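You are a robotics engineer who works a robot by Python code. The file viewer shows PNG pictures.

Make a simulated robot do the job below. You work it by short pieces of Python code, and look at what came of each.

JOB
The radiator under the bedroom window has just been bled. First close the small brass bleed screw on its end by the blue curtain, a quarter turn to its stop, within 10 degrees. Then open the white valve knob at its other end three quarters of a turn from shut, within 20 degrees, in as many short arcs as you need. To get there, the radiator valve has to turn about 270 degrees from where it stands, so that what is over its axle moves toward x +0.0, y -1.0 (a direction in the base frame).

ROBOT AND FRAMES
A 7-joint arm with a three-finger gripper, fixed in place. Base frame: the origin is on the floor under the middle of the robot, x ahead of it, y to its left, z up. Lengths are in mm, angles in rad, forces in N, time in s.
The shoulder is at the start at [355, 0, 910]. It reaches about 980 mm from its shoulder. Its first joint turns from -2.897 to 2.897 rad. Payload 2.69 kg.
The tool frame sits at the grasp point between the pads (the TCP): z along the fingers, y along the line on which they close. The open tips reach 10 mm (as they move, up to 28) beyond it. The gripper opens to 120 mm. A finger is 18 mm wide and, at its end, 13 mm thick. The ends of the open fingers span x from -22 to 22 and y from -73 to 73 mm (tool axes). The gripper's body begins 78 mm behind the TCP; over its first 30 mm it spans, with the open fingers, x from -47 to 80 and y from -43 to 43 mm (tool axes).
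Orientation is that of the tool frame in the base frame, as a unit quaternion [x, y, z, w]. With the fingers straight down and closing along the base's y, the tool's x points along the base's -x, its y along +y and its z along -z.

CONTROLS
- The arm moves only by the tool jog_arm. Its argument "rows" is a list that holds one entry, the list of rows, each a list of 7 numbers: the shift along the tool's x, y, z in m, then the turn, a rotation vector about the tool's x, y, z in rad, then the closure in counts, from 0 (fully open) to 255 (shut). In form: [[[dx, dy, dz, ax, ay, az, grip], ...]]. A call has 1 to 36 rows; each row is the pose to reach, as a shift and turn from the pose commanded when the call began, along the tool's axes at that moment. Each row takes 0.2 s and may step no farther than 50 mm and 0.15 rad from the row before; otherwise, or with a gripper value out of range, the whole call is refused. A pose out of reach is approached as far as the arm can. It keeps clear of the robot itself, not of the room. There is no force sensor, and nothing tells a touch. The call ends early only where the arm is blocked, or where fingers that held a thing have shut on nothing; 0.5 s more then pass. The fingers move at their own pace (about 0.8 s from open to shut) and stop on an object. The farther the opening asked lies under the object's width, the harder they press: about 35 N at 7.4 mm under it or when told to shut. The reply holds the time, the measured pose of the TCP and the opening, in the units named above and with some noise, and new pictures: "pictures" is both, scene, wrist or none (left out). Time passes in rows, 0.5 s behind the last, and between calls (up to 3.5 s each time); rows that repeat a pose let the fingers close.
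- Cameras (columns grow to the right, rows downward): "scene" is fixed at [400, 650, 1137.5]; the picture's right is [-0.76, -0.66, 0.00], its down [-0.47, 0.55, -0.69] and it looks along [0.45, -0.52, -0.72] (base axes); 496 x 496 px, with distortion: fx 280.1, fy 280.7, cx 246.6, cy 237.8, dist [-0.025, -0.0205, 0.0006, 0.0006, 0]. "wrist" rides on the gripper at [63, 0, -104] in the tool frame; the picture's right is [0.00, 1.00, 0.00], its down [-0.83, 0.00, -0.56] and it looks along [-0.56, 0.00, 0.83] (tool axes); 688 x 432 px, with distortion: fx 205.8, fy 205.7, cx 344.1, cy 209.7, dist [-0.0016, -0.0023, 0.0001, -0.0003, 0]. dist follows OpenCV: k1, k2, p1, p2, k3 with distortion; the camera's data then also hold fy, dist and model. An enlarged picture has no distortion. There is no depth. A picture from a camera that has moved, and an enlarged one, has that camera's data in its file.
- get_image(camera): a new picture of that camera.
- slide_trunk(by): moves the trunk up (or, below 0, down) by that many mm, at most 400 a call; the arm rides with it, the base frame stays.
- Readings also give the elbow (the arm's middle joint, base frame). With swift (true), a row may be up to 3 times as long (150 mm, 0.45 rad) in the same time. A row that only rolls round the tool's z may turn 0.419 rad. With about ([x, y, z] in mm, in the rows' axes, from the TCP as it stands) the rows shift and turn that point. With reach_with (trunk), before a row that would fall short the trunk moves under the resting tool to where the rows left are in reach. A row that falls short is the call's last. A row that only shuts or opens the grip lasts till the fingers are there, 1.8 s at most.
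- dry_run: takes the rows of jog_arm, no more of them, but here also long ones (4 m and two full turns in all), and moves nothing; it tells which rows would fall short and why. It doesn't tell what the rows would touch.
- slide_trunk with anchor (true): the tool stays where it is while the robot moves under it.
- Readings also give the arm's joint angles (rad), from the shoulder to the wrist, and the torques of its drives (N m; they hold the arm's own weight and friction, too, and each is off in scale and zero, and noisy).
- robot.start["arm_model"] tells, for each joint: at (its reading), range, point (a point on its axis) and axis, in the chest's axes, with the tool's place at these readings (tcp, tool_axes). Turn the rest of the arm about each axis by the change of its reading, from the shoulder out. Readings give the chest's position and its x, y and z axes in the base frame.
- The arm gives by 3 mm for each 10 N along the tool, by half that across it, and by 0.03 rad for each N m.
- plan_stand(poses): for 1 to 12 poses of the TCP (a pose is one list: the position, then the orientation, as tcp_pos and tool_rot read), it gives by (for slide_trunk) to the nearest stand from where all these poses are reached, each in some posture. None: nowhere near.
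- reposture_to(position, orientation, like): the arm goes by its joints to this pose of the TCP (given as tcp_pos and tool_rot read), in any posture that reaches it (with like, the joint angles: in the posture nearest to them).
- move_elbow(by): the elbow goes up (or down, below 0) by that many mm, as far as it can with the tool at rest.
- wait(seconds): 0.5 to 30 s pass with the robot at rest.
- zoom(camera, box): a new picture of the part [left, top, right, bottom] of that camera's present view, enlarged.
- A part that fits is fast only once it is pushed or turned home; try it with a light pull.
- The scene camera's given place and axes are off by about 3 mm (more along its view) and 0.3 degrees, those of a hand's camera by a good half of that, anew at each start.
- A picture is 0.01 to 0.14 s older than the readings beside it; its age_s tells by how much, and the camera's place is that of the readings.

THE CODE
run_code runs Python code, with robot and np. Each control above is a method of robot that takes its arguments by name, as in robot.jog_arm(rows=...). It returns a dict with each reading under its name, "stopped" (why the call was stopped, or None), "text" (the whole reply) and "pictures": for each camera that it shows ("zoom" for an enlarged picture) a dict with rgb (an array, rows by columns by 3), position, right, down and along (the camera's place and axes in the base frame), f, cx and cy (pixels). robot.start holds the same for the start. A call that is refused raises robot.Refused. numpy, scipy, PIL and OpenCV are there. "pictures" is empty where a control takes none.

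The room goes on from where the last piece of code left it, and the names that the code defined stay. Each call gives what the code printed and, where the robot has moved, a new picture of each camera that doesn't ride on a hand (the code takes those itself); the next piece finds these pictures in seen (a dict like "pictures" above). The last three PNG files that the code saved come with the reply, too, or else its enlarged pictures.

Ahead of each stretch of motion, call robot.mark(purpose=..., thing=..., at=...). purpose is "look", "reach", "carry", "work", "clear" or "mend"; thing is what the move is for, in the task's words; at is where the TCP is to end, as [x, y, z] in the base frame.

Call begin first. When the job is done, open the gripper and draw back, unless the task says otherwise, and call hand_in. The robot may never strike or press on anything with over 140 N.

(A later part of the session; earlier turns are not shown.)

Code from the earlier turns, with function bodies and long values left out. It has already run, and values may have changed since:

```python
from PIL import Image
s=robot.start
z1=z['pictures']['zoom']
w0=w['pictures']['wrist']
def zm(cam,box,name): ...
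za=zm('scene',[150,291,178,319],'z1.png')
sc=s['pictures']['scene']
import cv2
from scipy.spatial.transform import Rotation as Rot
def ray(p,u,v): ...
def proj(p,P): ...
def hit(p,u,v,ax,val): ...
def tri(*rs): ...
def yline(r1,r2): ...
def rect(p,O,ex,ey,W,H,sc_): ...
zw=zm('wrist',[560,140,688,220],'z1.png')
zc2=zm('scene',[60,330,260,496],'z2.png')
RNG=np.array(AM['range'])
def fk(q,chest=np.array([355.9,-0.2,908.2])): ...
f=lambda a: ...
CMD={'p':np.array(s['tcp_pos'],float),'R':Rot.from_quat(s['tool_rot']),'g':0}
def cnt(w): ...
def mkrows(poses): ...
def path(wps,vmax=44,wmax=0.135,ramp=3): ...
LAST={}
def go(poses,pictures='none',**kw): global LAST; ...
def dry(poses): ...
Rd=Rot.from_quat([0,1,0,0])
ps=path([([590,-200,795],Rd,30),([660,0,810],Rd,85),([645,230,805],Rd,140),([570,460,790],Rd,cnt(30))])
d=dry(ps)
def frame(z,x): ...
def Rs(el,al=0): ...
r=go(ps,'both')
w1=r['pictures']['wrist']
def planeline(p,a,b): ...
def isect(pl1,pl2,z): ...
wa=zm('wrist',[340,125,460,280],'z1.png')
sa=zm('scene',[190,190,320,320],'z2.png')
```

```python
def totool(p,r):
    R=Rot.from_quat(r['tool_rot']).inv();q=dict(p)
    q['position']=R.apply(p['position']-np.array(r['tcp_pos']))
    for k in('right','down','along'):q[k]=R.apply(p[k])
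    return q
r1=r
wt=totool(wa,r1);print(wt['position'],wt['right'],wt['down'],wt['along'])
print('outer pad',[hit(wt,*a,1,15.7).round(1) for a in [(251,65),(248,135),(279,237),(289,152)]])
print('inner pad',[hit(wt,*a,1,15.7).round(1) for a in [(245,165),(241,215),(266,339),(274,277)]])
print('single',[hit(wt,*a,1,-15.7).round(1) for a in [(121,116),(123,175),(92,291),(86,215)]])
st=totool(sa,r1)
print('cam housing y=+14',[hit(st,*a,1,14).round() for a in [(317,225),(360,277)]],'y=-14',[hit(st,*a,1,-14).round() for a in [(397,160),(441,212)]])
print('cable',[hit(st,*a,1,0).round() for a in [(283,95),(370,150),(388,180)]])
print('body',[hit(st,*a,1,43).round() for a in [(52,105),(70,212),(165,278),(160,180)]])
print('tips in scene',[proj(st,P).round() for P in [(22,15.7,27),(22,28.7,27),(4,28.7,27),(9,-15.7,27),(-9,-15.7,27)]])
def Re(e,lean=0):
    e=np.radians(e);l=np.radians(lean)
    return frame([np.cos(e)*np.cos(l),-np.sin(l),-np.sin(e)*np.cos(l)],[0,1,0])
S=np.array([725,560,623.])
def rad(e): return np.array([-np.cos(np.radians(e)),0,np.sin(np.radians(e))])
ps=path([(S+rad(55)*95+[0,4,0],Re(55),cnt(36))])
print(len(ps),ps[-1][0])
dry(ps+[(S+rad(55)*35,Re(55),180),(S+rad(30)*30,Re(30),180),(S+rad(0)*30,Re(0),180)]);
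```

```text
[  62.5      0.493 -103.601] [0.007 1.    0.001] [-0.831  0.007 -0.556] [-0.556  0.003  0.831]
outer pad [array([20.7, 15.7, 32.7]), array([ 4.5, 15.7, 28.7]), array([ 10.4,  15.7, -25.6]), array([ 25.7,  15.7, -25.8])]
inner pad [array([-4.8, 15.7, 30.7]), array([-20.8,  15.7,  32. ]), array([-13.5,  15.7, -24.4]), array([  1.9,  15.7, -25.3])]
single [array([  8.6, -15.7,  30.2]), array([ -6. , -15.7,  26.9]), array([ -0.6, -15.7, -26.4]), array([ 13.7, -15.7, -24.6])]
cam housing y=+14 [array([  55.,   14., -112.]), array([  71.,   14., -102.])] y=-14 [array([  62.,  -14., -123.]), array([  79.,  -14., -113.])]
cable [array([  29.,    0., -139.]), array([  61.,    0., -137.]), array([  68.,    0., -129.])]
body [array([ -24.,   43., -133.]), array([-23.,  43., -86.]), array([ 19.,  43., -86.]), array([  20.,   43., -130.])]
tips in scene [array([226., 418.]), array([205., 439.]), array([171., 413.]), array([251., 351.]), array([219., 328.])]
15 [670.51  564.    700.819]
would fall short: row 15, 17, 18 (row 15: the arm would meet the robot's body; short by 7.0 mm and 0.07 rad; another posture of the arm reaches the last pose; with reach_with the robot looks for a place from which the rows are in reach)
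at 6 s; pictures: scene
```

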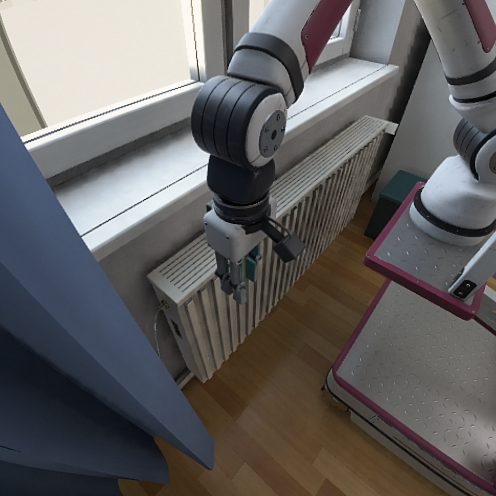

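```python
def jac(q,chest):
    p,R,pts,axs=fk(q,chest)
    return p,R,np.r_[np.cross(axs,p-pts).T/1000,axs.T]
def ik(q,P,Rt,chest,it=60):
    q=np.array(q,float)
    for _ in range(it):
        p,R,J=jac(q,chest)
        e=np.r_[(P-p)/1000,(Rt*Rot.from_matrix(R).inv()).as_rotvec()]
        if np.linalg.norm(e)<1e-5:break
        dq=J.T@np.linalg.solve(J@J.T+1e-4*np.eye(6),e)
        q=np.clip(q+dq*min(1,0.3/np.abs(dq).max()),RNG[:,0],RNG[:,1])
    return q,np.linalg.norm(e)
def sim(poses,every=2,q=None,chest=None):
    q=np.array(LAST['joint angles']) if q is None else q
    ch=np.array(LAST['chest position']) if chest is None else chest
    for i,(p,R,g) in enumerate(poses):
        q,e=ik(q,p,R,ch)
        if i%every==0 or i==len(poses)-1: pts=fk(q,ch)[2];print(i+1,q.round(2),round(e,4),'elbow',pts[3].round(),'wrist',pts[5].round())
    return q
sim(ps+[(S+rad(55)*35,Re(55),180),(S+rad(30)*30,Re(30),180),(S+rad(0)*30,Re(0),180)],1)
for e in (70,60,50,40,30,15,0):
    print(e,end=' ');dry([(S+rad(e)*35,Re(e),180)])
```

```text
1 [-0.54  0.66  0.82  1.81 -0.61  0.92  1.67] 0.0 elbow [ 565.  160. 1204.] wrist [ 570.  460. 1023.]
2 [-0.57  0.66  0.78  1.81 -0.63  0.88  1.76] 0.0 elbow [ 560.  164. 1205.] wrist [ 569.  460. 1018.]
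3 [-0.61  0.65  0.72  1.82 -0.66  0.82  1.9 ] 0.0 elbow [ 553.  171. 1206.] wrist [ 566.  461. 1010.]
4 [-0.67  0.64  0.66  1.82 -0.69  0.77  2.05] 0.0 elbow [ 544.  180. 1207.] wrist [ 563.  463. 1002.]
5 [-0.73  0.64  0.58  1.82 -0.73  0.72  2.2 ] 0.0 elbow [ 535.  190. 1206.] wrist [560. 467. 993.]
6 [-0.79  0.65  0.51  1.82 -0.77  0.68  2.37] 0.0 elbow [ 526.  202. 1204.] wrist [556. 472. 983.]
7 [-0.87  0.66  0.43  1.8  -0.82  0.65  2.53] 0.0 elbow [ 516.  215. 1200.] wrist [552. 478. 973.]
8 [-0.94  0.67  0.35  1.79 -0.86  0.64  2.7 ] 0.0 elbow [ 505.  228. 1195.] wrist [548. 486. 963.]
9 [-1.01  0.69  0.27  1.76 -0.89  0.63  2.86] 0.0 elbow [ 495.  243. 1189.] wrist [544. 496. 952.]
10 [-1.1   0.72  0.17  1.73 -0.89  0.62  3.  ] 0.0 elbow [ 480.  260. 1181.] wrist [541. 507. 941.]
11 [-1.31  0.76 -0.11  1.69 -0.69  0.55  3.  ] 0.0 elbow [ 435.  287. 1170.] wrist [538. 519. 929.]
12 [-1.46  0.82 -0.32  1.64 -0.51  0.53  3.  ] 0.0 elbow [ 401.  310. 1151.] wrist [536. 533. 917.]
13 [-1.57  0.9  -0.48  1.58 -0.32  0.53  3.  ] 0.0 elbow [ 373.  330. 1126.] wrist [535. 548. 906.]
14 [-1.63  0.97 -0.58  1.54 -0.2   0.55  3.  ] 0.0 elbow [ 357.  343. 1107.] wrist [535. 559. 898.]
15 [-1.65  1.   -0.63  1.51 -0.14  0.57  3.  ] 0.0 elbow [ 350.  348. 1097.] wrist [536. 564. 894.]
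16 [-1.57  1.1  -0.6   1.46 -0.13  0.49  2.99] 0.0 elbow [ 376.  365. 1061.] wrist [570. 560. 845.]
17 [-1.98  1.58 -1.16  1.49  0.34  0.45  3.  ] 0.0 elbow [232. 375. 893.] wrist [495. 560. 756.]
18 [-2.08  2.06 -1.74  1.34  0.7   0.78  3.  ] 0.1385 elbow [217. 324. 732.] wrist [439. 595. 726.]
70 every row is in reach
60 every row is in reach
50 would fall short: row 1 (row 1: the arm would meet the robot's body; short by 20.0 mm and 0.157 rad; another posture of the arm reaches the last pose; with reach_with the robot looks for a place from which the rows are in reach)
40 would fall short: row 1 (row 1: joint 6, 7 at its end (1 is at the shoulder); short by 53.0 mm and 0.454 rad; another posture of the arm reaches the last pose; with reach_with the robot looks for a place from which the rows are in reach)
30 would fall short: row 1 (row 1: joint 6, 7 at its end (1 is at the shoulder); short by 60.0 mm and 0.506 rad; another posture of the arm reaches the last pose; with reach_with the robot looks for a place from which the rows are in reach)
15 would fall short: row 1 (row 1: joint 5, 6, 7 at its end (1 is at the shoulder); short by 67.0 mm and 0.611 rad; another posture of the arm reaches the last pose; with reach_with the robot looks for a place from which the rows are in reach)
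0 would fall short: row 1 (row 1: joint 5, 6, 7 at its end (1 is at the shoulder); short by 82.0 mm and 0.75 rad; another posture of the arm reaches the last pose; with reach_with the robot looks for a place from which the rows are in reach)
at 6 s; pictures: scene
```

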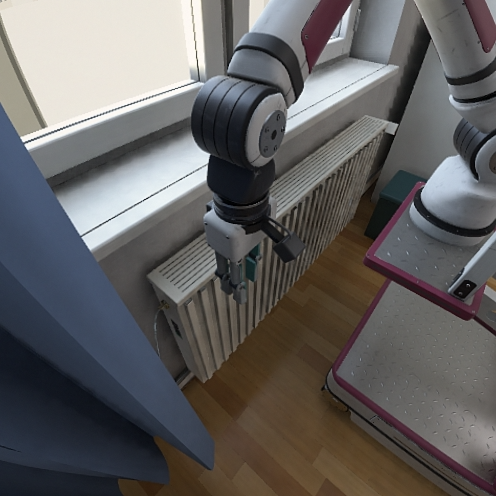

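```python
se=[(357,167),(333,146),(309,125),(286,105),(262,86),(239,66),(217,47)]
for a,b in zip(se[3:],[(277,352),(275,368),(274,383),(272,397)]):
    print(tri(ray(z1,*a),ray(wa,*b)))
print('rib',tri(ray(z1,380,243),ray(wa,210,246)))
def handpts():
    P=[]
    def box(x,y,z):
        for a in np.linspace(*x,4):
            for b in np.linspace(*y,4):
                for c in np.linspace(*z,6):P.append((a,b,c))
    box((-22,22),(15,33),(-30,28));box((-9,9),(-33,-15),(-30,28))
    box((-22,22),(15,43),(-80,-30));box((-9,9),(-43,-15),(-80,-30))
    box((-25,25),(-43,43),(-135,-78));box((-47,-25),(-22,22),(-135,-85))
    box((50,80),(-15,15),(-125,-98));box((30,68),(-3,3),(-142,-125))
    for z in np.linspace(-135,-280,12):
        for a in np.linspace(0,2*np.pi,16,endpoint=False):
            rr=38 if z>-190 else 52;P.append((rr*np.cos(a),rr*np.sin(a),z))
    return np.array(P)
HP=handpts()
def dbox(P,lo,hi): return np.linalg.norm(np.maximum(np.maximum(np.array(lo)-P,P-np.array(hi)),0),axis=1).min()
def dseg(P,a,b):
    a=np.array(a,float);b=np.array(b,float);t=np.clip((P[:,:2]-a)@(b-a)/((b-a)@(b-a)),0,1);return np.linalg.norm(P[:,:2]-a-t[:,None]*(b-a),axis=1).min()
def clear(p,R):
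    P=R.apply(HP)+p
    return dict(rad=round(dbox(P,(673,-520,150),(777,532,678))),sill=round(dbox(P,(750,-760,785),(900,760,825))),wall=round(785-P[:,0].max()),
      curt=round(min(dseg(P,(559,624),(506,674)),dseg(P,(506,674),(620,690)),dseg(P,(620,690),(694,720)))))
tipT=np.array([0,15.7,28.])
def pose_tip(tip,e): R=Re(e);return np.array(tip)-R.apply(tipT),R
pA,RA=pose_tip([728,566,672],45);print(pA)
n=20
v=np.array([min(1,(i+1)/3,(n-i)/5) for i in range(n)]);u=np.cumsum(v)/v.sum()
p0=CMD['p'].copy();ps=[]
for a in u:
    R=Rot.from_rotvec([0,-np.radians(45)*a**1.3,0])*Rd*Rot.from_rotvec([0,0,-1.5*np.pi*a])
    c=np.array([690,575,790.]);p=(1-a)**2*p0+2*a*(1-a)*c+a*a*pA
    ps.append((p,R,CMD['g']))
print((ps[-1][1]*RA.inv()).magnitude())
more=[(*pose_tip([722,561,633],40),CMD['g']),(*pose_tip([717,561,619],38),CMD['g'])]
for p,R,g in ps+more:print(p.round(),clear(p,R))
sim(ps+more,3);dry(ps+more);
```

```text
(array([721.524, 507.513, 679.471]), [np.float64(0.4025768739834834), np.float64(0.4025768739832603)])
(array([733.904, 507.702, 678.864]), [np.float64(0.3299305076779575), np.float64(0.32993050767785154)])
(array([745.35 , 508.012, 679.375]), [np.float64(0.6350406302311674), np.float64(0.6350406302313019)])
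(array([757.353, 507.968, 678.92 ]), [np.float64(0.7859106592621566), np.float64(0.7859106592623178)])
rib (array([744.749, 478.953, 540.535]), [np.float64(4.879189398481291), np.float64(4.879189398481183)])
[697.099 566.    680.697]
2.4980018054066027e-16
[575. 464. 790.] {'rad': 114, 'sill': 136, 'wall': 160, 'curt': 108}
[584. 473. 790.] {'rad': 110, 'sill': 127, 'wall': 152, 'curt': 101}
[597. 485. 788.] {'rad': 98, 'sill': 118, 'wall': 141, 'curt': 89}
[609. 497. 787.] {'rad': 89, 'sill': 106, 'wall': 134, 'curt': 79}
[620. 507. 784.] {'rad': 84, 'sill': 91, 'wall': 125, 'curt': 68}
[631. 517. 781.] {'rad': 80, 'sill': 81, 'wall': 116, 'curt': 59}
[641. 526. 776.] {'rad': 75, 'sill': 73, 'wall': 106, 'curt': 51}
[650. 534. 771.] {'rad': 69, 'sill': 66, 'wall': 95, 'curt': 42}
[658. 541. 766.] {'rad': 60, 'sill': 62, 'wall': 89, 'curt': 33}
[665. 547. 759.] {'rad': 51, 'sill': 61, 'wall': 84, 'curt': 26}
[672. 552. 752.] {'rad': 41, 'sill': 64, 'wall': 77, 'curt': 20}
[678. 557. 744.] {'rad': 31, 'sill': 59, 'wall': 76, 'curt': 16}
[683. 561. 736.] {'rad': 25, 'sill': 55, 'wall': 64, 'curt': 12}
[688. 563. 726.] {'rad': 19, 'sill': 47, 'wall': 54, 'curt': 9}
[691. 565. 716.] {'rad': 14, 'sill': 43, 'wall': 46, 'curt': 8}
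[694. 566. 705.] {'rad': 10, 'sill': 46, 'wall': 43, 'curt': 6}
[696. 567. 696.] {'rad': 8, 'sill': 52, 'wall': 42, 'curt': 6}
[696. 566. 688.] {'rad': 9, 'sill': 59, 'wall': 43, 'curt': 7}
[697. 566. 683.] {'rad': 11, 'sill': 65, 'wall': 44, 'curt': 6}
[697. 566. 681.] {'rad': 12, 'sill': 68, 'wall': 45, 'curt': 7}
[690. 561. 639.] {'rad': 7, 'sill': 107, 'wall': 52, 'curt': 18}
[685. 561. 624.] {'rad': 7, 'sill': 124, 'wall': 57, 'curt': 13}
1 [-0.53  0.69  0.85  1.79 -0.63  0.96  1.55] 0.0 elbow [ 572.  160. 1199.] wrist [ 574.  465. 1025.]
4 [-0.51  0.82  0.95  1.65 -0.84  1.08  0.9 ] 0.0 elbow [ 602.  177. 1162.] wrist [ 589.  497. 1021.]
7 [-0.54  0.94  1.02  1.55 -1.06  1.19  0.16] 0.0 elbow [ 619.  198. 1127.] wrist [ 593.  526. 1007.]
10 [-0.59  1.02  1.02  1.49 -1.27  1.25 -0.59] 0.0 elbow [ 624.  220. 1099.] wrist [586. 547. 981.]
13 [-0.65  1.08  0.98  1.47 -1.46  1.28 -1.32] 0.0 elbow [ 619.  241. 1077.] wrist [570. 561. 942.]
16 [-0.73  1.13  0.88  1.48 -1.63  1.3  -2.01] 0.0 elbow [ 607.  265. 1058.] wrist [548. 566. 890.]
19 [-0.79  1.15  0.8   1.5  -1.72  1.31 -2.41] 0.0 elbow [ 596.  282. 1046.] wrist [533. 566. 852.]
22 [-0.89  1.26  0.69  1.49 -1.85  1.36 -2.28] 0.0 elbow [ 578.  313. 1003.] wrist [500. 561. 769.]
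would fall short: row 13, 14, 15, 16, 17, 18, 19, 20, 21, 22 (row 13: the arm would meet the robot's body; short by 1.0 mm and 0.768 rad; another posture of the arm reaches the last pose; with reach_with the robot looks for a place from which the rows are in reach)
at 6 s; pictures: scene
```

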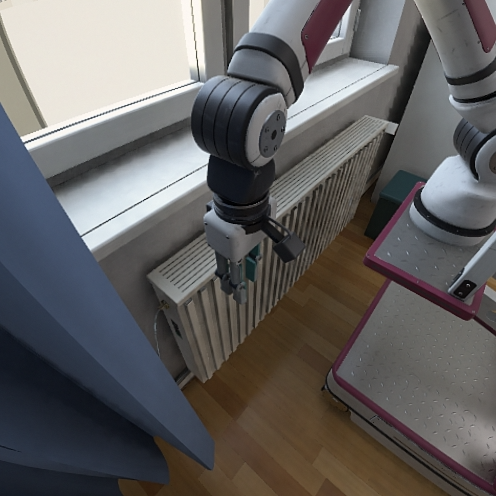

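```python
print('end face, collar face, collar base',[hit(za,*f(a),0,721.7).round(1) for a in [(262,778),(546,546),(721,392)]])
print('cap corner',hit(z1,328,238,2,679),hit(z1,328,258,0,673))
sw=zm('scene',[175,60,325,210],'z1.png')
q=np.array(LAST['joint angles']);_,_,pts,axs=fk(q,np.array(LAST['chest position']))
im=sw['rgb'].copy();a=axs[5];b=np.cross(a,[0,0,1]);b/=np.linalg.norm(b);c=np.cross(a,b)
for h in (-30,30):
    L=[proj(sw,pts[5]+h*a+40*(b*np.cos(t)+c*np.sin(t))) for t in np.linspace(0,6.283,50)]
    cv2.polylines(im,[np.int32(L)],True,(255,0,0),1)
L=[proj(sw,np.array(LAST['tcp_pos'])+[36*np.cos(t),36*np.sin(t),180]) for t in np.linspace(0,6.283,50)];cv2.polylines(im,[np.int32(L)],True,(0,255,0),1)
Image.fromarray(im).resize((992,992)).save('z1.png')
def mkrows(poses):
    Ri=CMD['R'].inv();rows=[];prev=np.zeros(3)
    for p,R,g in poses:
        v=(Ri*R).as_rotvec();m=np.linalg.norm(v)
        if m>1e-6:
            v=min([v/m*(m+2*np.pi*k) for k in(-1,0,1)],key=lambda x:np.linalg.norm(x-prev))
        prev=v;rows.append([*map(float,Ri.apply(p-CMD['p'])/1000),*map(float,v),int(round(g))])
    return rows
dry(ps+more);
```

```text
end face, collar face, collar base [array([721.7, 547.7, 629.2]), array([721.7, 538. , 629. ]), array([721.7, 531.8, 629.4])]
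cap corner [673.924 529.516 679.   ] [673.    531.987 671.473]
every row is in reach
at 6 s; pictures: scene, z1.png
```

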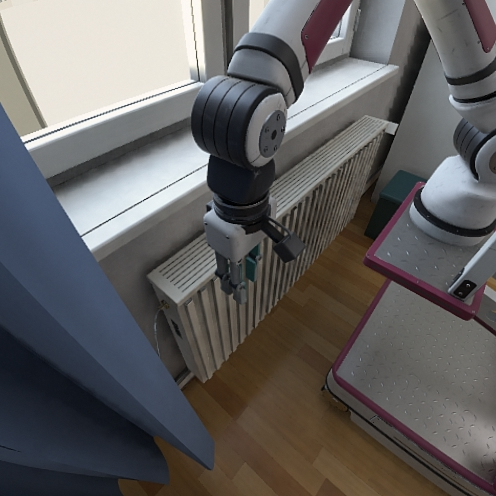

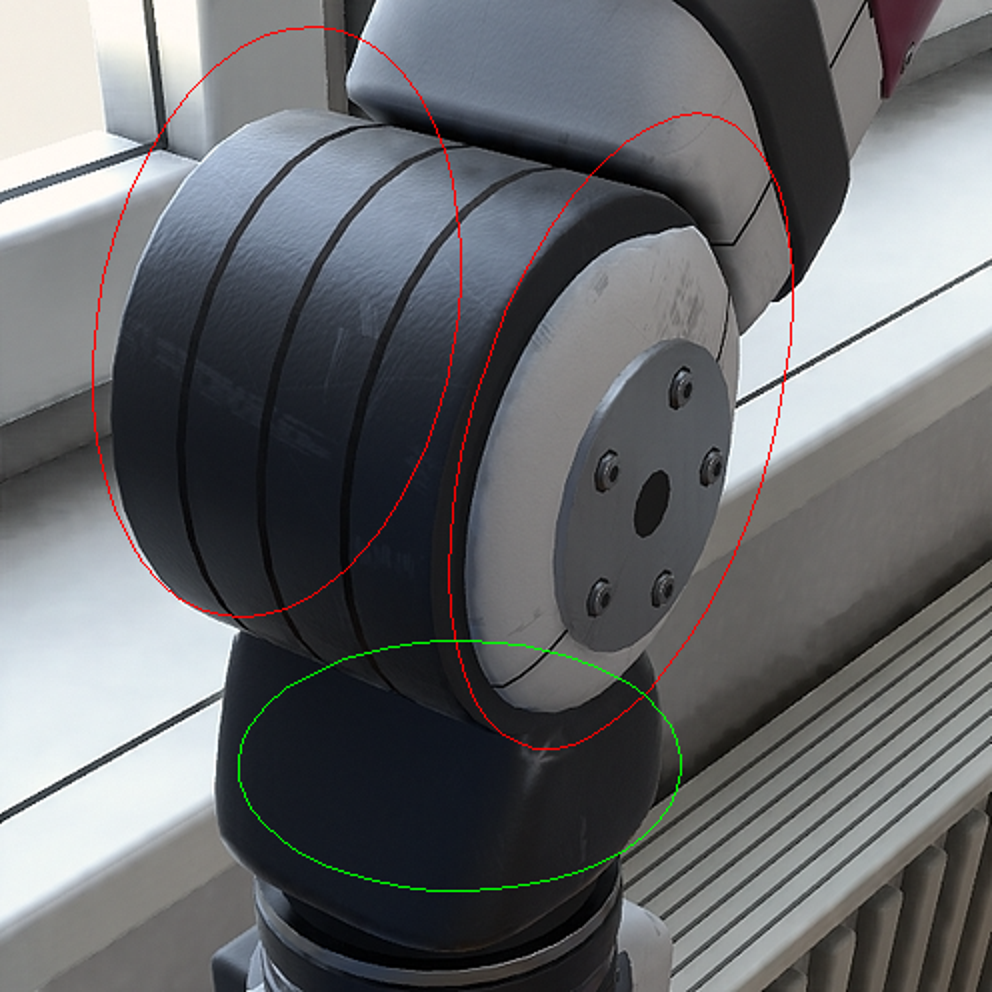

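```python
pA,RA=pose_tip([726,563,660],43);print(pA)
n=22
v=np.array([min(1,(i+1)/3,(n-i)/6) for i in range(n)]);u=np.cumsum(v)/v.sum()
p0=CMD['p'].copy();ps=[]
for a in u:
    R=Rot.from_rotvec([0,-np.radians(47)*a**1.3,0])*Rd*Rot.from_rotvec([0,0,-1.5*np.pi*(1-(1-a)**1.25)])
    c=np.array([690,562,800.]);p=(1-a)**2*p0+2*a*(1-a)*c+a*a*pA
    ps.append((p,R,CMD['g']))
ps[-1]=(pA,RA,CMD['g'])
C=[clear(p,R) for p,R,g in ps];print({k:[c[k] for c in C] for k in C[0]})
print(max((a[1].inv()*b[1]).magnitude() for a,b in zip(ps,ps[1:])))
d=dry(ps)
if 'every row' in d['text'] and min(min(c.values()) for c in C)>=7:
    robot.mark(purpose='reach',thing='brass bleed screw',at=[float(x) for x in pA])
    r=go(ps,'both',swift=True); r2=r; w2=r['pictures']['wrist']
    Image.fromarray(w2['rgb']).resize((1376,864),Image.LANCZOS).save('w.png')
    u0,v0=proj(w2,[721.7,545,629]);print(u0,v0)
    wb=zm('wrist',[int(u0-57),int(v0-36),int(u0+57),int(v0+36)],'z1.png')
```

```text
[694.815 563.    667.614]
{'rad': [115, 111, 99, 92, 88, 85, 81, 75, 68, 60, 50, 40, 33, 26, 19, 12, 5, 4, 5, 7, 9, 9], 'sill': [137, 128, 121, 107, 94, 85, 77, 72, 69, 69, 69, 61, 53, 48, 44, 44, 50, 59, 67, 73, 78, 80], 'wall': [160, 152, 143, 136, 129, 120, 110, 102, 93, 83, 78, 79, 68, 58, 52, 48, 46, 46, 46, 47, 47, 47], 'curt': [109, 104, 93, 84, 76, 68, 59, 52, 45, 39, 32, 27, 23, 19, 16, 14, 11, 11, 10, 11, 13, 13]}
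0.3128953455746319
every row is in reach
at 6 s; pictures: scene
```

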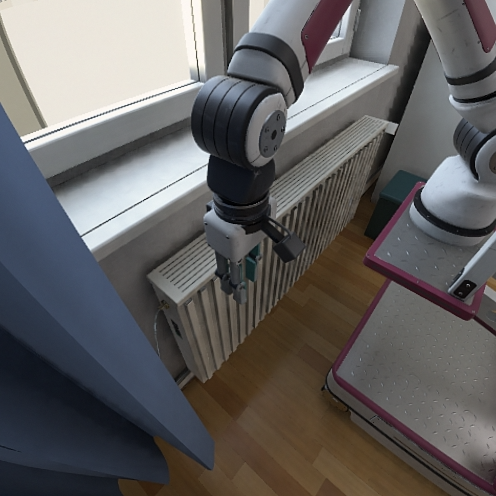

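```python
n=23
v=np.array([min(1,(i+1)/3,(n-i)/4) for i in range(n)]);u=np.cumsum(v)/v.sum()
m=19;vr=np.array([max(0,min(1,(i+1)/3,(m-i)/4)) for i in range(n)]);ur=np.cumsum(vr)/vr.sum()
p0=CMD['p'].copy();ps=[]
for a,b in zip(u,ur):
    R=Rot.from_rotvec([0,-np.radians(47)*a**1.3,0])*Rd*Rot.from_rotvec([0,0,-1.5*np.pi*b])
    c=np.array([690,561,800.]);p=(1-a)**2*p0+2*a*(1-a)*c+a*a*pA
    ps.append((p,R,CMD['g']))
ps[-1]=(pA,RA,CMD['g'])
C=[clear(p,R) for p,R,g in ps];print({k:[c[k] for c in C] for k in C[0]})
print(max((a[1].inv()*b[1]).magnitude() for a,b in zip(ps,ps[1:])))
d=dry(ps)
if 'every row' in d['text'] and min(min(c.values()) for c in C)>=7:
    robot.mark(purpose='reach',thing='brass bleed screw',at=[float(x) for x in pA])
    r=go(ps,'both',swift=True); r2=r; w2=r['pictures']['wrist']
    Image.fromarray(w2['rgb']).resize((1376,864),Image.LANCZOS).save('w.png')
    u0,v0=proj(w2,[721.7,545,629]);print(u0,v0)
    wb=zm('wrist',[int(u0-57),int(v0-36),int(u0+57),int(v0+36)],'z1.png')
```

```text
{'rad': [115, 112, 101, 94, 89, 86, 83, 79, 74, 67, 60, 51, 43, 38, 33, 27, 21, 17, 11, 8, 9, 9, 9], 'sill': [137, 129, 122, 111, 98, 89, 81, 76, 72, 71, 74, 66, 55, 48, 43, 41, 44, 50, 57, 66, 73, 78, 80], 'wall': [160, 154, 145, 139, 131, 124, 116, 108, 100, 87, 80, 80, 75, 64, 57, 53, 52, 51, 50, 48, 48, 47, 47], 'curt': [109, 105, 95, 87, 80, 71, 64, 59, 51, 44, 38, 33, 29, 25, 21, 17, 15, 13, 12, 10, 11, 13, 13]}
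0.28939624832645816
every row is in reach
time_s: 10.5
tcp_pos: [691.1, 563.4, 666.6]
tool_rot: [0.649, 0.65, 0.281, 0.278]
gripper_width: 31.4
joint angles: [-0.787, 1.197, 0.822, 1.515, -1.798, 1.372, -2.407]
joint torques: [0.57, -26.47, 5.82, -4.85, -0.92, 0.8, 0.1]
elbow: [600.4, 288.3, 1027.2]
joints allow a turn about the tool's z of: [5.76, -0.524]
trunk travel left (down, up): [-206.0, 380.0]
chest position: [355.6, 2.5, 908.7]
chest axes: [[1.0, 0.0, -0.0012], [0.0, 1.0, -0.0013], [0.0012, 0.0013, 1.0]]
stopped None | err mm [-3.715  0.4   -1.014] deg [0.191 0.433 0.171]
337.4935467204982 191.09228724626473
at 11 s; pictures: scene, w.png, z1.png
```

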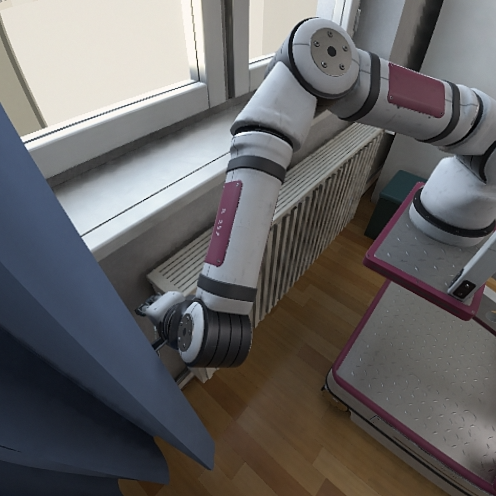

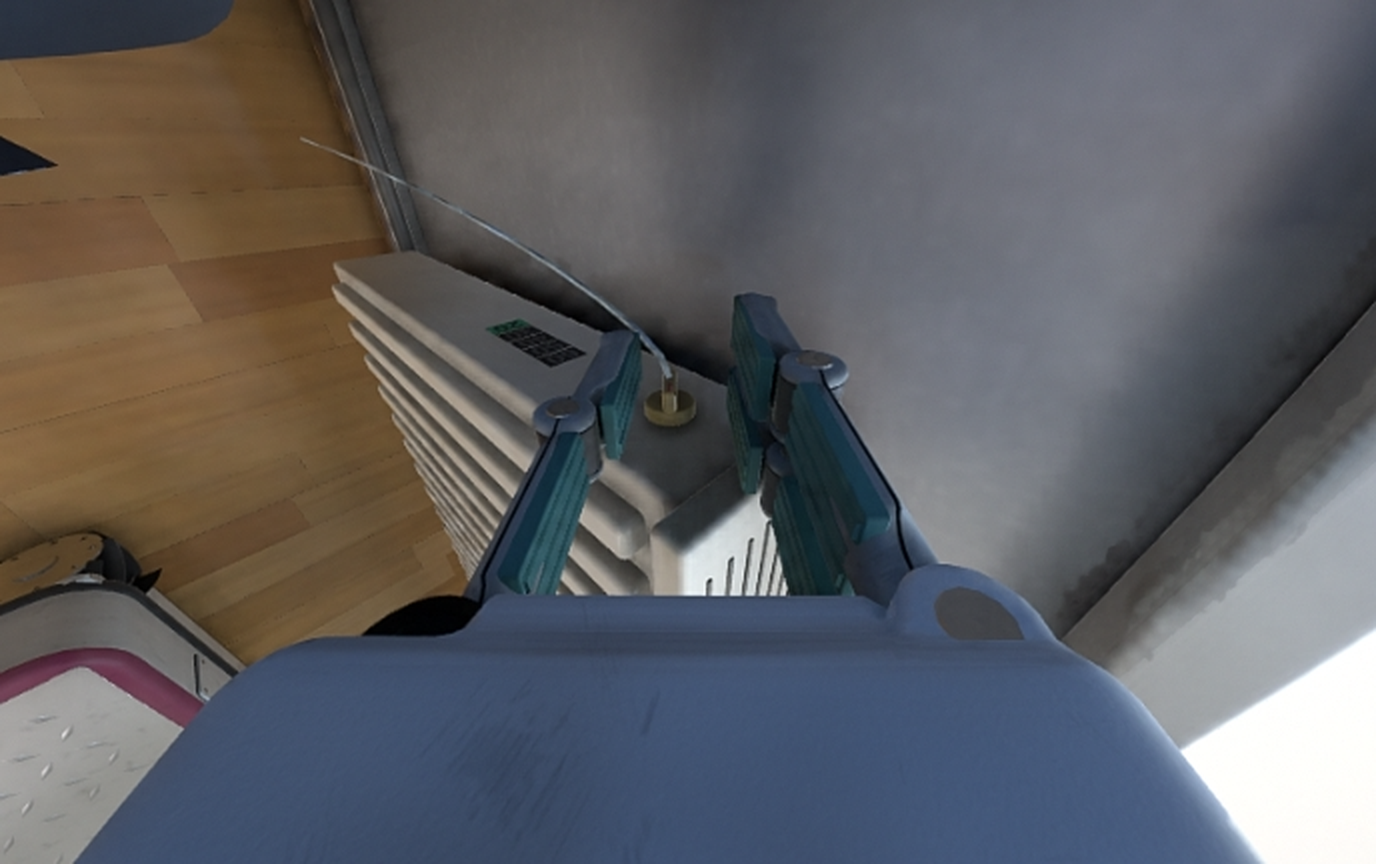

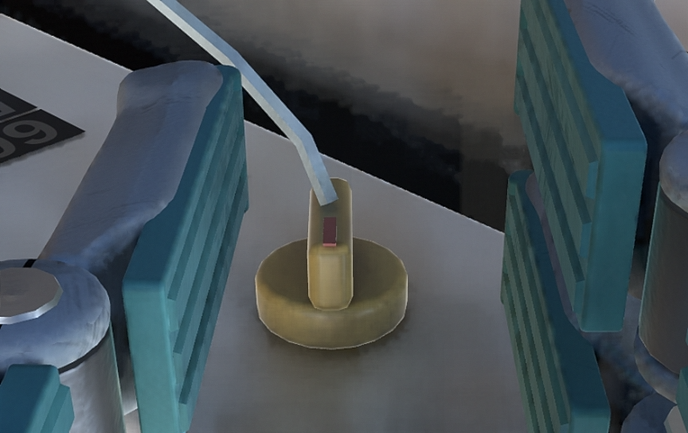

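```python
g=robot.get_image(camera='wrist');print(g['text'])
print({a:b for a,b in wb.items() if a!='rgb'})
print('end',tri(ray(wb,329.5,212),ray(za,*f((262,778)))))
print('collar',tri(ray(wb,331.5,277),ray(za,*f((546,546)))))
print('mark',tri(ray(wb,329.5,245),ray(za,*f((345,812)))))
print('corner',tri(ray(w2,672/2,528/2),ray(z1,328,240)))
Image.fromarray(np.clip(wb['rgb']*1.6,0,255).astype('u1')).crop((230,140,560,370)).resize((1320,920),Image.BICUBIC).save('z1.png')
sb=zm('scene',[125,270,205,350],'z2.png')
```

```text
taken
{'position': array([613.9, 628. , 737.5]), 'right': array([0.685, 0.005, 0.728]), 'down': array([-0.401, -0.832,  0.383]), 'along': array([ 0.608, -0.554, -0.568]), 'f': 1236.1, 'cx': 386.3, 'cy': 328.8, 'age_s': 0.052}
end (array([720.536, 547.019, 628.591]), [np.float64(1.4820503606629363), np.float64(1.4820503606631257)])
collar (array([719.251, 537.719, 630.218]), [np.float64(1.5948934999006013), np.float64(1.5948934999010216)])
mark (array([713.2  , 547.716, 636.089]), [np.float64(1.4804221166357703), np.float64(1.480422116635783)])
corner (array([675.613, 528.571, 674.013]), [np.float64(0.6621020109904647), np.float64(0.6621020109903146)])
at 11 s; pictures: z1.png, z2.png
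```

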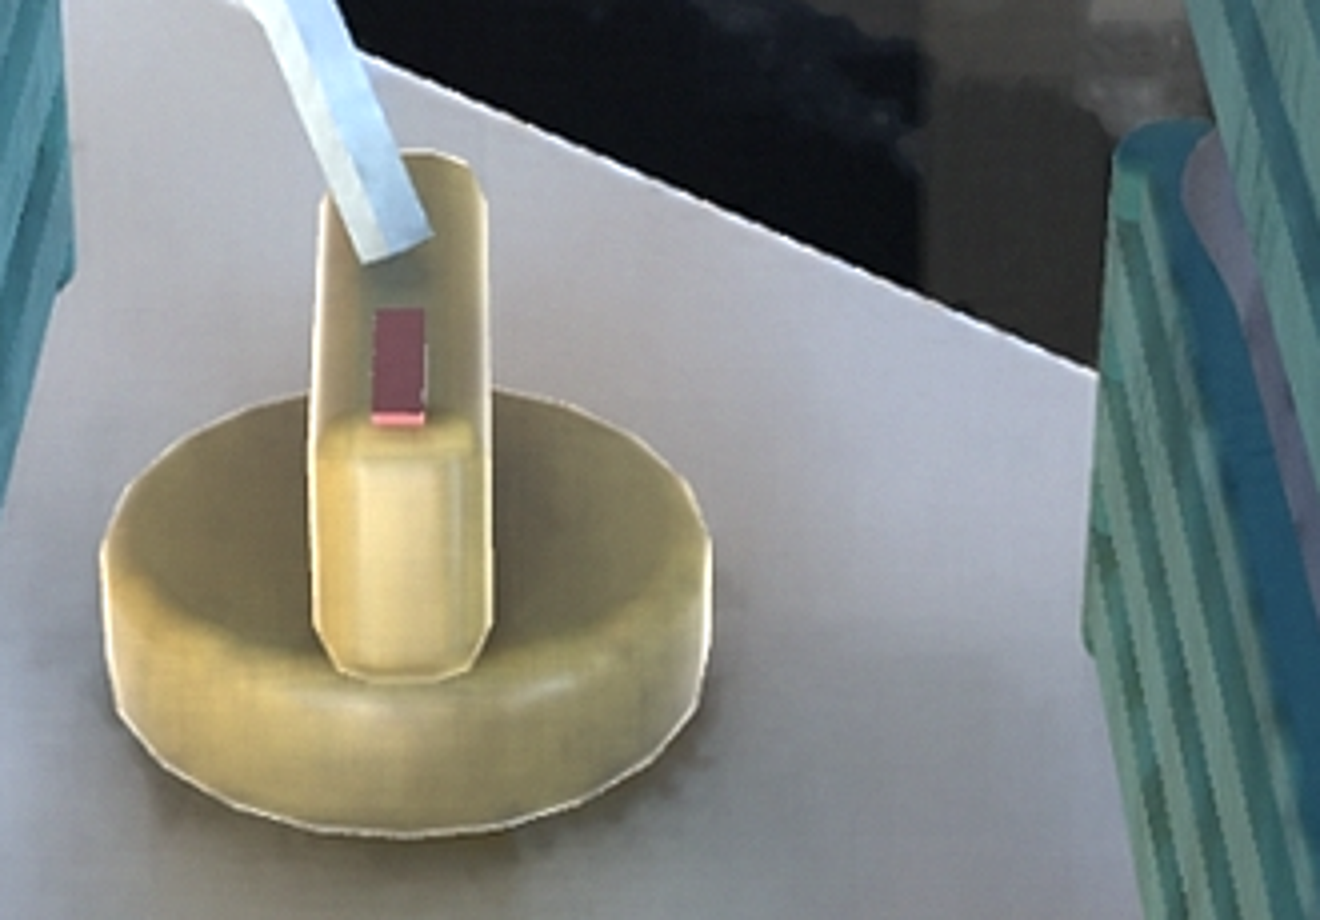

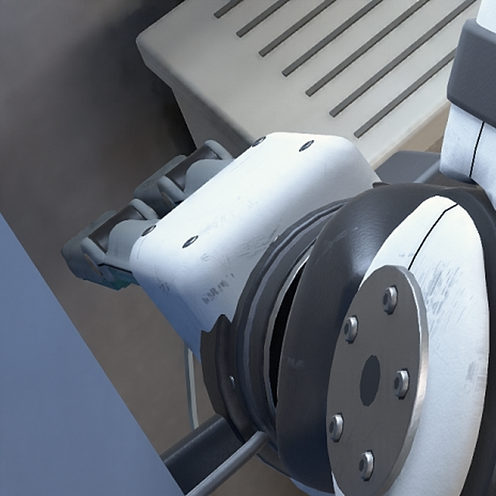

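```python
g4=lambda a:(230+(a[0]+.5)/4-.5,140+(a[1]+.5)/4-.5)
def el(p,uv): o,d=ray(p,*uv);return np.arctan2(-d[2],d[0])
a1=np.mean([el(za,f(a)) for a in[(330,218),(455,120)]]);a2=np.mean([el(za,f(a)) for a in[(810,820),(945,700)]])
Rc=601.6*np.sin(abs(a1-a2)/2);print('collar R',Rc)
b1=el(wb,g4((101,590)));b2=el(wb,g4((712,580)));bm=(b1+b2)/2
for R_ in (Rc,11):
    D=R_/np.sin(abs(b1-b2)/2);cx=wb['position'][0]+D*np.cos(bm);cz=wb['position'][2]-D*np.sin(bm);print(D,cx,cz,np.degrees(bm))
    def yat(a,rr):
        o,d=ray(wb,*g4(a));return o[1]+d[1]*(D-rr)/np.hypot(d[0],d[2])
    print(' collar face (far rim)',yat((405,378),-R_+.5),' base',yat((405,836),R_-.3),'wing far',yat((405,150),-R_+1),'wing near base',yat((402,682),R_-.5),'centre',yat((400,290),0))
    print(' wing sides',[hit(wb,*g4(a),1,546).round(1) for a in[(320,205),(309,450),(488,205),(492,450)]])
wt=totool(wb,r2)
print('inner pad tip',[hit(wt,*g4(a),1,15.7).round(1) for a in[(1115,150),(1083,645)]],'single tip',[hit(wt,*a,1,-15.7).round(1) for a in[(241,72),(248,208)]])
print('screw in tool',Rot.from_quat(r2['tool_rot']).inv().apply(np.array([720.5,538,629])-r2['tcp_pos']))
wc=zm('wrist',[290,135,410,255],'z1.png')
Image.fromarray(np.clip(wc['rgb']*1.8,0,255).astype('u1')).resize((1376,866),Image.BICUBIC).save('z1.png')
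```

```text
collar R 10.778862336597477
149.24293029805108 717.4625053998659 630.0371705227725 46.05886180371193
 collar face (far rim) 538.6067260521825  base 532.4251916629876 wing far 548.1833485102238 wing near base 538.5312009938215 centre 547.7974741854616
 wing sides [array([722.3, 546. , 621. ]), array([709.9, 546. , 633.4]), array([726.5, 546. , 625.3]), array([714.1, 546. , 637.7])]
152.3047778154278 719.5871795765163 627.8324778315474 46.05886180371193
 collar face (far rim) 536.7669975186386  base 530.468631122329 wing far 546.5355436422308 wing near base 536.7022756990425 centre 546.1520501505531
 wing sides [array([722.3, 546. , 621. ]), array([709.9, 546. , 633.4]), array([726.5, 546. , 625.3]), array([714.1, 546. , 637.7])]
inner pad tip [array([-10.8,  15.7,  45. ]), array([-30.3,  15.7,  44.5])] single tip [array([ 16.7, -15.7,  13.9]), array([  1.9, -15.7,  12.4])]
screw in tool [-25.613  -7.082  47.086]
at 11 s; pictures: z1.png
```

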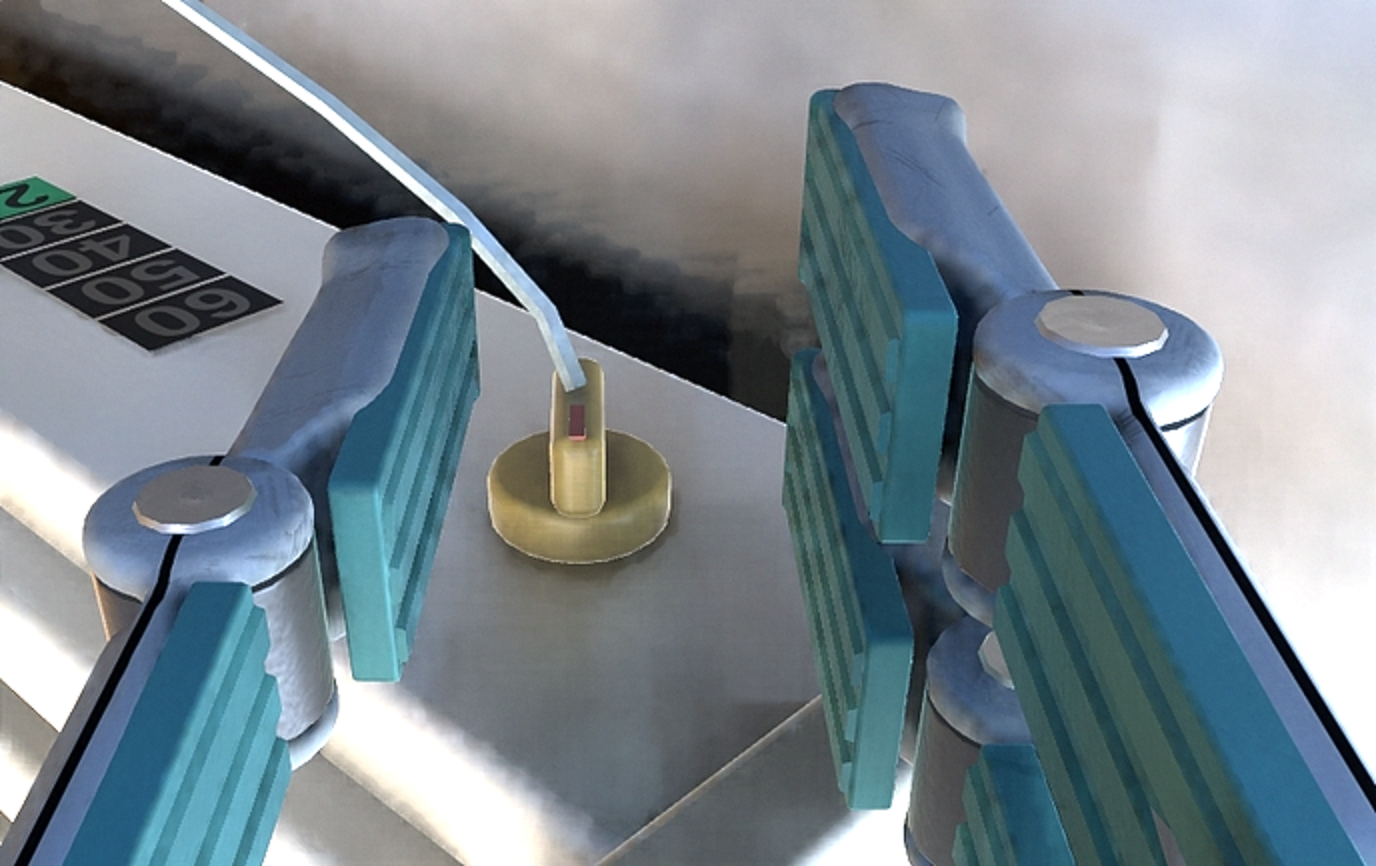

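```python
T1=totool(w1,r1);T2=totool(w2,r2);T0=totool(w0,s)
for T in(T0,T1,T2):print(T['position'],T['right'],T['down'],T['along'])
CAMp=np.mean([T['position'] for T in(T0,T1,T2)],0)
CAMR=Rot.concatenate([Rot.from_matrix(np.c_[T['right'],T['down'],T['along']]) for T in(T0,T1,T2)]).mean()
def pose_of(p):
    R=Rot.from_matrix(np.c_[p['right'],p['down'],p['along']])*CAMR.inv();return p['position']-R.apply(CAMp),R
def intool(p):
    q=dict(p);M=CAMR.as_matrix();q.update(position=CAMp,right=M[:,0],down=M[:,1],along=M[:,2]);return q
def settled(n=5):
    L=[pose_of(robot.get_image(camera='wrist')['pictures']['wrist']) for _ in range(n)]
    P=np.array([l[0] for l in L]);return P.mean(0),Rot.concatenate([l[1] for l in L]).mean(),P.std(0)
for p in (w2,wb,wc):
    P,R=pose_of(p);print(P,np.degrees((R*CMD['R'].inv()).as_rotvec()))
Ps,Rs_,sd=settled();print(Ps,sd,Ps-CMD['p'],np.degrees((Rs_*CMD['R'].inv()).as_rotvec()))
wt=intool(wc);h=lambda a:((a[0]+.5)/2-.5,(a[1]+.5)/2-.5)
for nm,a,x,y in[('outer',(811,95),22,15.7),('outer',(800,283),4,15.7),('inner',(792,357),-4,15.7),('inner',(782,498),-22,15.7),('single',(470,230),9,-15.7),('single',(480,390),-9,-15.7),('o heel',(905,315),22,15.7),('o heel',(882,540),4,15.7),('i heel',(865,640),-4,15.7),('i heel',(850,807),-22,15.7),('s heel',(380,490),9,-15.7),('s heel',(398,680),-9,-15.7)]:
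    print(nm,hit(wt,*h(a),0,x).round(1),hit(wt,*h(a),1,y).round(1))
```

```text
[  63.001    0.574 -103.   ] [0.006 1.    0.   ] [-0.832  0.005 -0.554] [-0.554  0.003  0.832]
[  62.5      0.493 -103.601] [0.007 1.    0.001] [-0.831  0.007 -0.556] [-0.556  0.003  0.831]
[  65.066   -1.613 -104.516] [ 0.005  1.    -0.003] [-0.83   0.003 -0.558] [-0.558  0.006  0.83 ]
[689.564 564.701 666.379] [0.136 0.285 0.042]
[689.564 564.701 666.379] [0.136 0.285 0.042]
[689.564 564.701 666.379] [0.136 0.285 0.042]
[689.564 564.701 666.379] [0. 0. 0.] [-5.251  1.701 -1.235] [0.136 0.285 0.042]
outer [22.  15.2 31.6] [20.8 15.7 35.5]
outer [ 4.  15.3 30.4] [ 2.4 15.7 33.9]
inner [-4.  15.  30.3] [-7.1 15.7 36.5]
inner [-22.   15.2  32.4] [-24.9  15.7  36.9]
single [  9.  -16.6  31. ] [ 12.1 -15.7  23.5]
single [ -9.  -16.8  32.4] [ -4.2 -15.7  23.4]
o heel [ 22.   17.  -15.1] [ 25.2  15.7 -22. ]
o heel [  4.   17.3 -14.6] [  9.5  15.7 -22.8]
i heel [ -4.   16.6 -16.1] [ -0.3  15.7 -20.8]
i heel [-22.   17.1 -15. ] [-15.1  15.7 -22.2]
s heel [  9.  -18.2 -16.2] [ 16.7 -15.7 -28.5]
s heel [ -9.  -18.7 -14.9] [  2.9 -15.7 -29.4]
at 11 s; pictures: none, as the robot has not moved
```

```python
CAMp=np.array([62.75,0.55,-103.3])
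def screw_cmd(p,P):
    Pp,Rp=pose_of(p);St=Rp.inv().apply(np.array(P)-Pp);return St,CMD['p']+CMD['R'].apply(St)
St,SC=screw_cmd(wb,[719.6,536.6,627.8]);print(St,SC)
tipT=np.array([-22,15.8,29.5])
def nrm(t): t=np.radians(t);return np.array([np.sin(t),0,np.cos(t)])
def wingpose(th,rr,nn,e,gap=1.8): return pose_tip(SC+rad(th)*rr+nrm(th)*nn+[0,gap,0],e)
pB,RB=wingpose(45,6.5,7,41,2.5);print(pB,clear(pB,RB))
ps=path([(pB,RB,CMD['g'])],vmax=8,ramp=2);print(len(ps))
robot.mark(purpose='reach',thing='brass bleed screw',at=[float(x) for x in pB])
r3=go(ps,'wrist')
def look(name='z1.png',box=[310,155,424,227],gain=1.8):
    p=zm('wrist',box,name)
    Image.fromarray(np.clip(p['rgb']*gain,0,255).astype('u1')).resize((1376,866),Image.BICUBIC).save(name);return p
wd=look();print(pose_of(wd)[0]-CMD['p'])
def overlay(p,th,name='z2.png',S_=None):
    S_=SC if S_ is None else S_
    q=intool(p);im=cv2.resize(np.clip(p['rgb']*1.8,0,255).astype('u1'),None,fx=2,fy=2,interpolation=cv2.INTER_CUBIC)
    pr=lambda P:(proj(q,CMD['R'].inv().apply(P-CMD['p']))+.5)*2-.5
    for dy in(0,-6):cv2.polylines(im,[np.int32([pr(S_+11*rad(t)+[0,dy,0]) for t in range(0,360,8)])],True,(255,0,0),1)
    cv2.polylines(im,[np.int32([pr(S_+a*rad(th)+b*nrm(th)+[0,10,0]) for a,b in[(11,3),(11,-3),(-11,-3),(-11,3)]])],True,(0,255,0),1)
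    Image.fromarray(im).save(name)
overlay(wd,45)
```

```text
[-28.987  -6.723  48.661] [725.818 534.013 629.51 ]
[693.542 558.513 646.486] {'rad': 5, 'sill': 99, 'wall': 49, 'curt': 18}
4
time_s: 11.7
tcp_pos: [690.3, 558.9, 646.4]
tool_rot: [0.643, 0.645, 0.293, 0.292]
gripper_width: 31.4
joint angles: [-0.81, 1.222, 0.782, 1.529, -1.838, 1.377, -2.349]
joint torques: [0.64, -27.19, 5.64, -4.23, -0.99, 0.94, 0.13]
elbow: [596.0, 293.1, 1016.7]
joints allow a turn about the tool's z of: [5.76, -0.698]
trunk travel left (down, up): [-206.0, 380.0]
chest position: [355.5, 2.5, 908.8]
chest axes: [[1.0, 0.0, -0.0012], [0.0, 1.0, -0.0013], [0.0012, 0.0013, 1.0]]
stopped None | err mm [-3.242  0.387 -0.086] deg [0.007 0.146 0.181]
[-4.849  1.134  0.534]
at 12 s; pictures: scene, z1.png, z2.png
```

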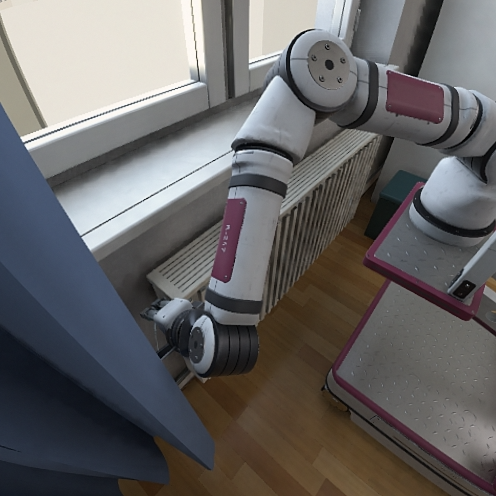

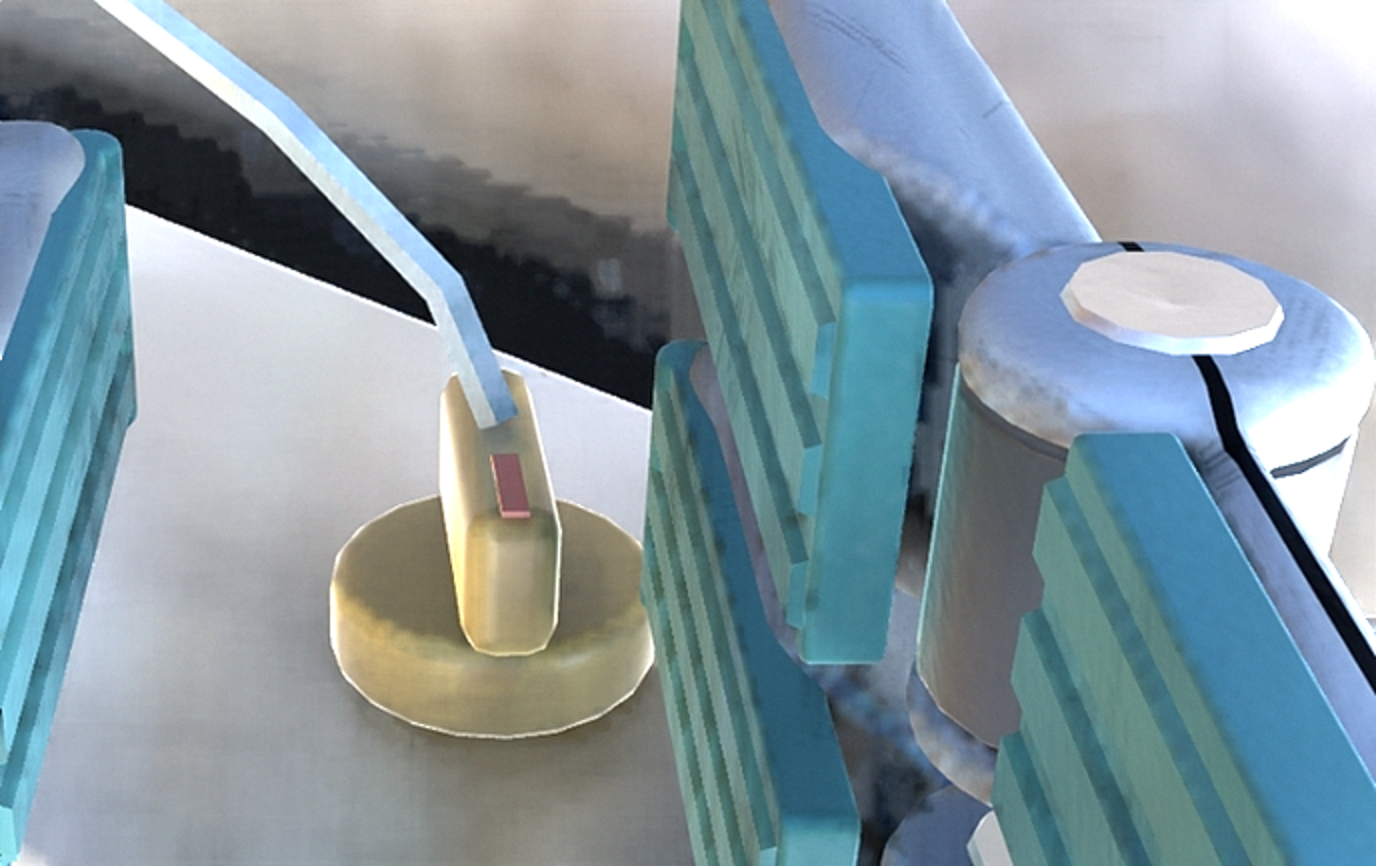

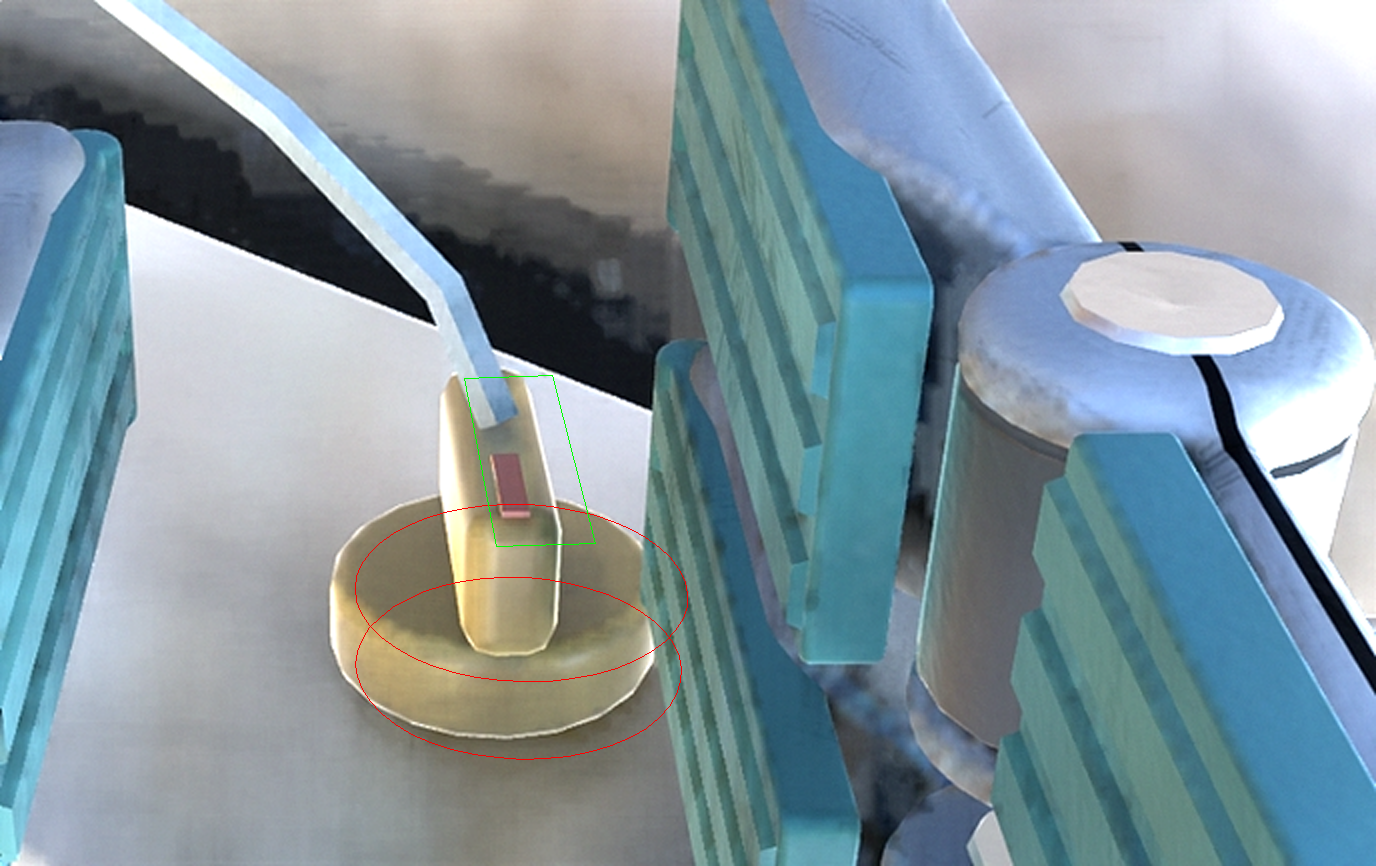

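```python
from scipy.optimize import least_squares
def collar_res(q,uvs,C,ax,H,rr,R_=11):
    out=[]
    for uv in uvs:
        o,d=ray(q,*uv);t=np.linspace(-20,20,801)+(C-o)@d;P=o+t[:,None]*d-(C-ax*H/2)
        a=P@ax;b=np.linalg.norm(P-a[:,None]*ax,axis=1)
        D=np.c_[b-(R_-rr),np.abs(a)-(H/2-rr)]
        out.append((np.minimum(D.max(1),0)+np.linalg.norm(np.maximum(D,0),axis=1)-rr).min())
    return np.array(out)
U1=[g4(a) for a in[(100,555),(105,640),(118,712),(165,770),(235,807),(320,828),(410,836),(490,827),(580,800),(655,757),(700,700),(713,625),(711,540),(690,480),(640,435),(570,402),(497,387),(305,393),(240,410),(175,443),(125,492)]]
U2=[h(a) for a in[(330,600),(331,635),(345,672),(400,718),(450,733),(510,738),(560,731),(610,708),(645,675),(654,650),(340,556),(375,522),(410,504),(437,496),(565,502),(600,515),(638,543)]]
ax=np.array([1.,0,0])
F=least_squares(lambda x:np.r_[collar_res(intool(wb),U1,x[:3],ax,x[6],x[7]),collar_res(intool(wd),U2,x[3:6],ax,x[6],x[7])],[-29,-6.7,48.6,-24,7,36,6,1])
print(F.x,np.abs(F.fun).max())
for p,r_,C,(pc,Rc_) in[(wb,r2,F.x[:3],(pA,RA)),(wd,r3,F.x[3:6],(pB,RB))]:
    Pp,Rp=pose_of(p);print('cam',Pp+Rp.apply(C),'reading',r_['tcp_pos']+Rot.from_quat(r_['tool_rot']).apply(C),'cmd',pc+Rc_.apply(C))
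```

```text
[-28.084  -6.651  48.004 -23.921   6.687  37.574   7.226   1.796] 0.12079355410448844
cam [719.171 537.501 628.305] reading [721.47  535.532 628.674] cmd [725.387 534.916 630.011]
cam [721.417 535.83  627.254] reading [723.07  535.084 626.71 ] cmd [726.286 534.592 626.881]
at 12 s; pictures: none, as the robot has not moved
```

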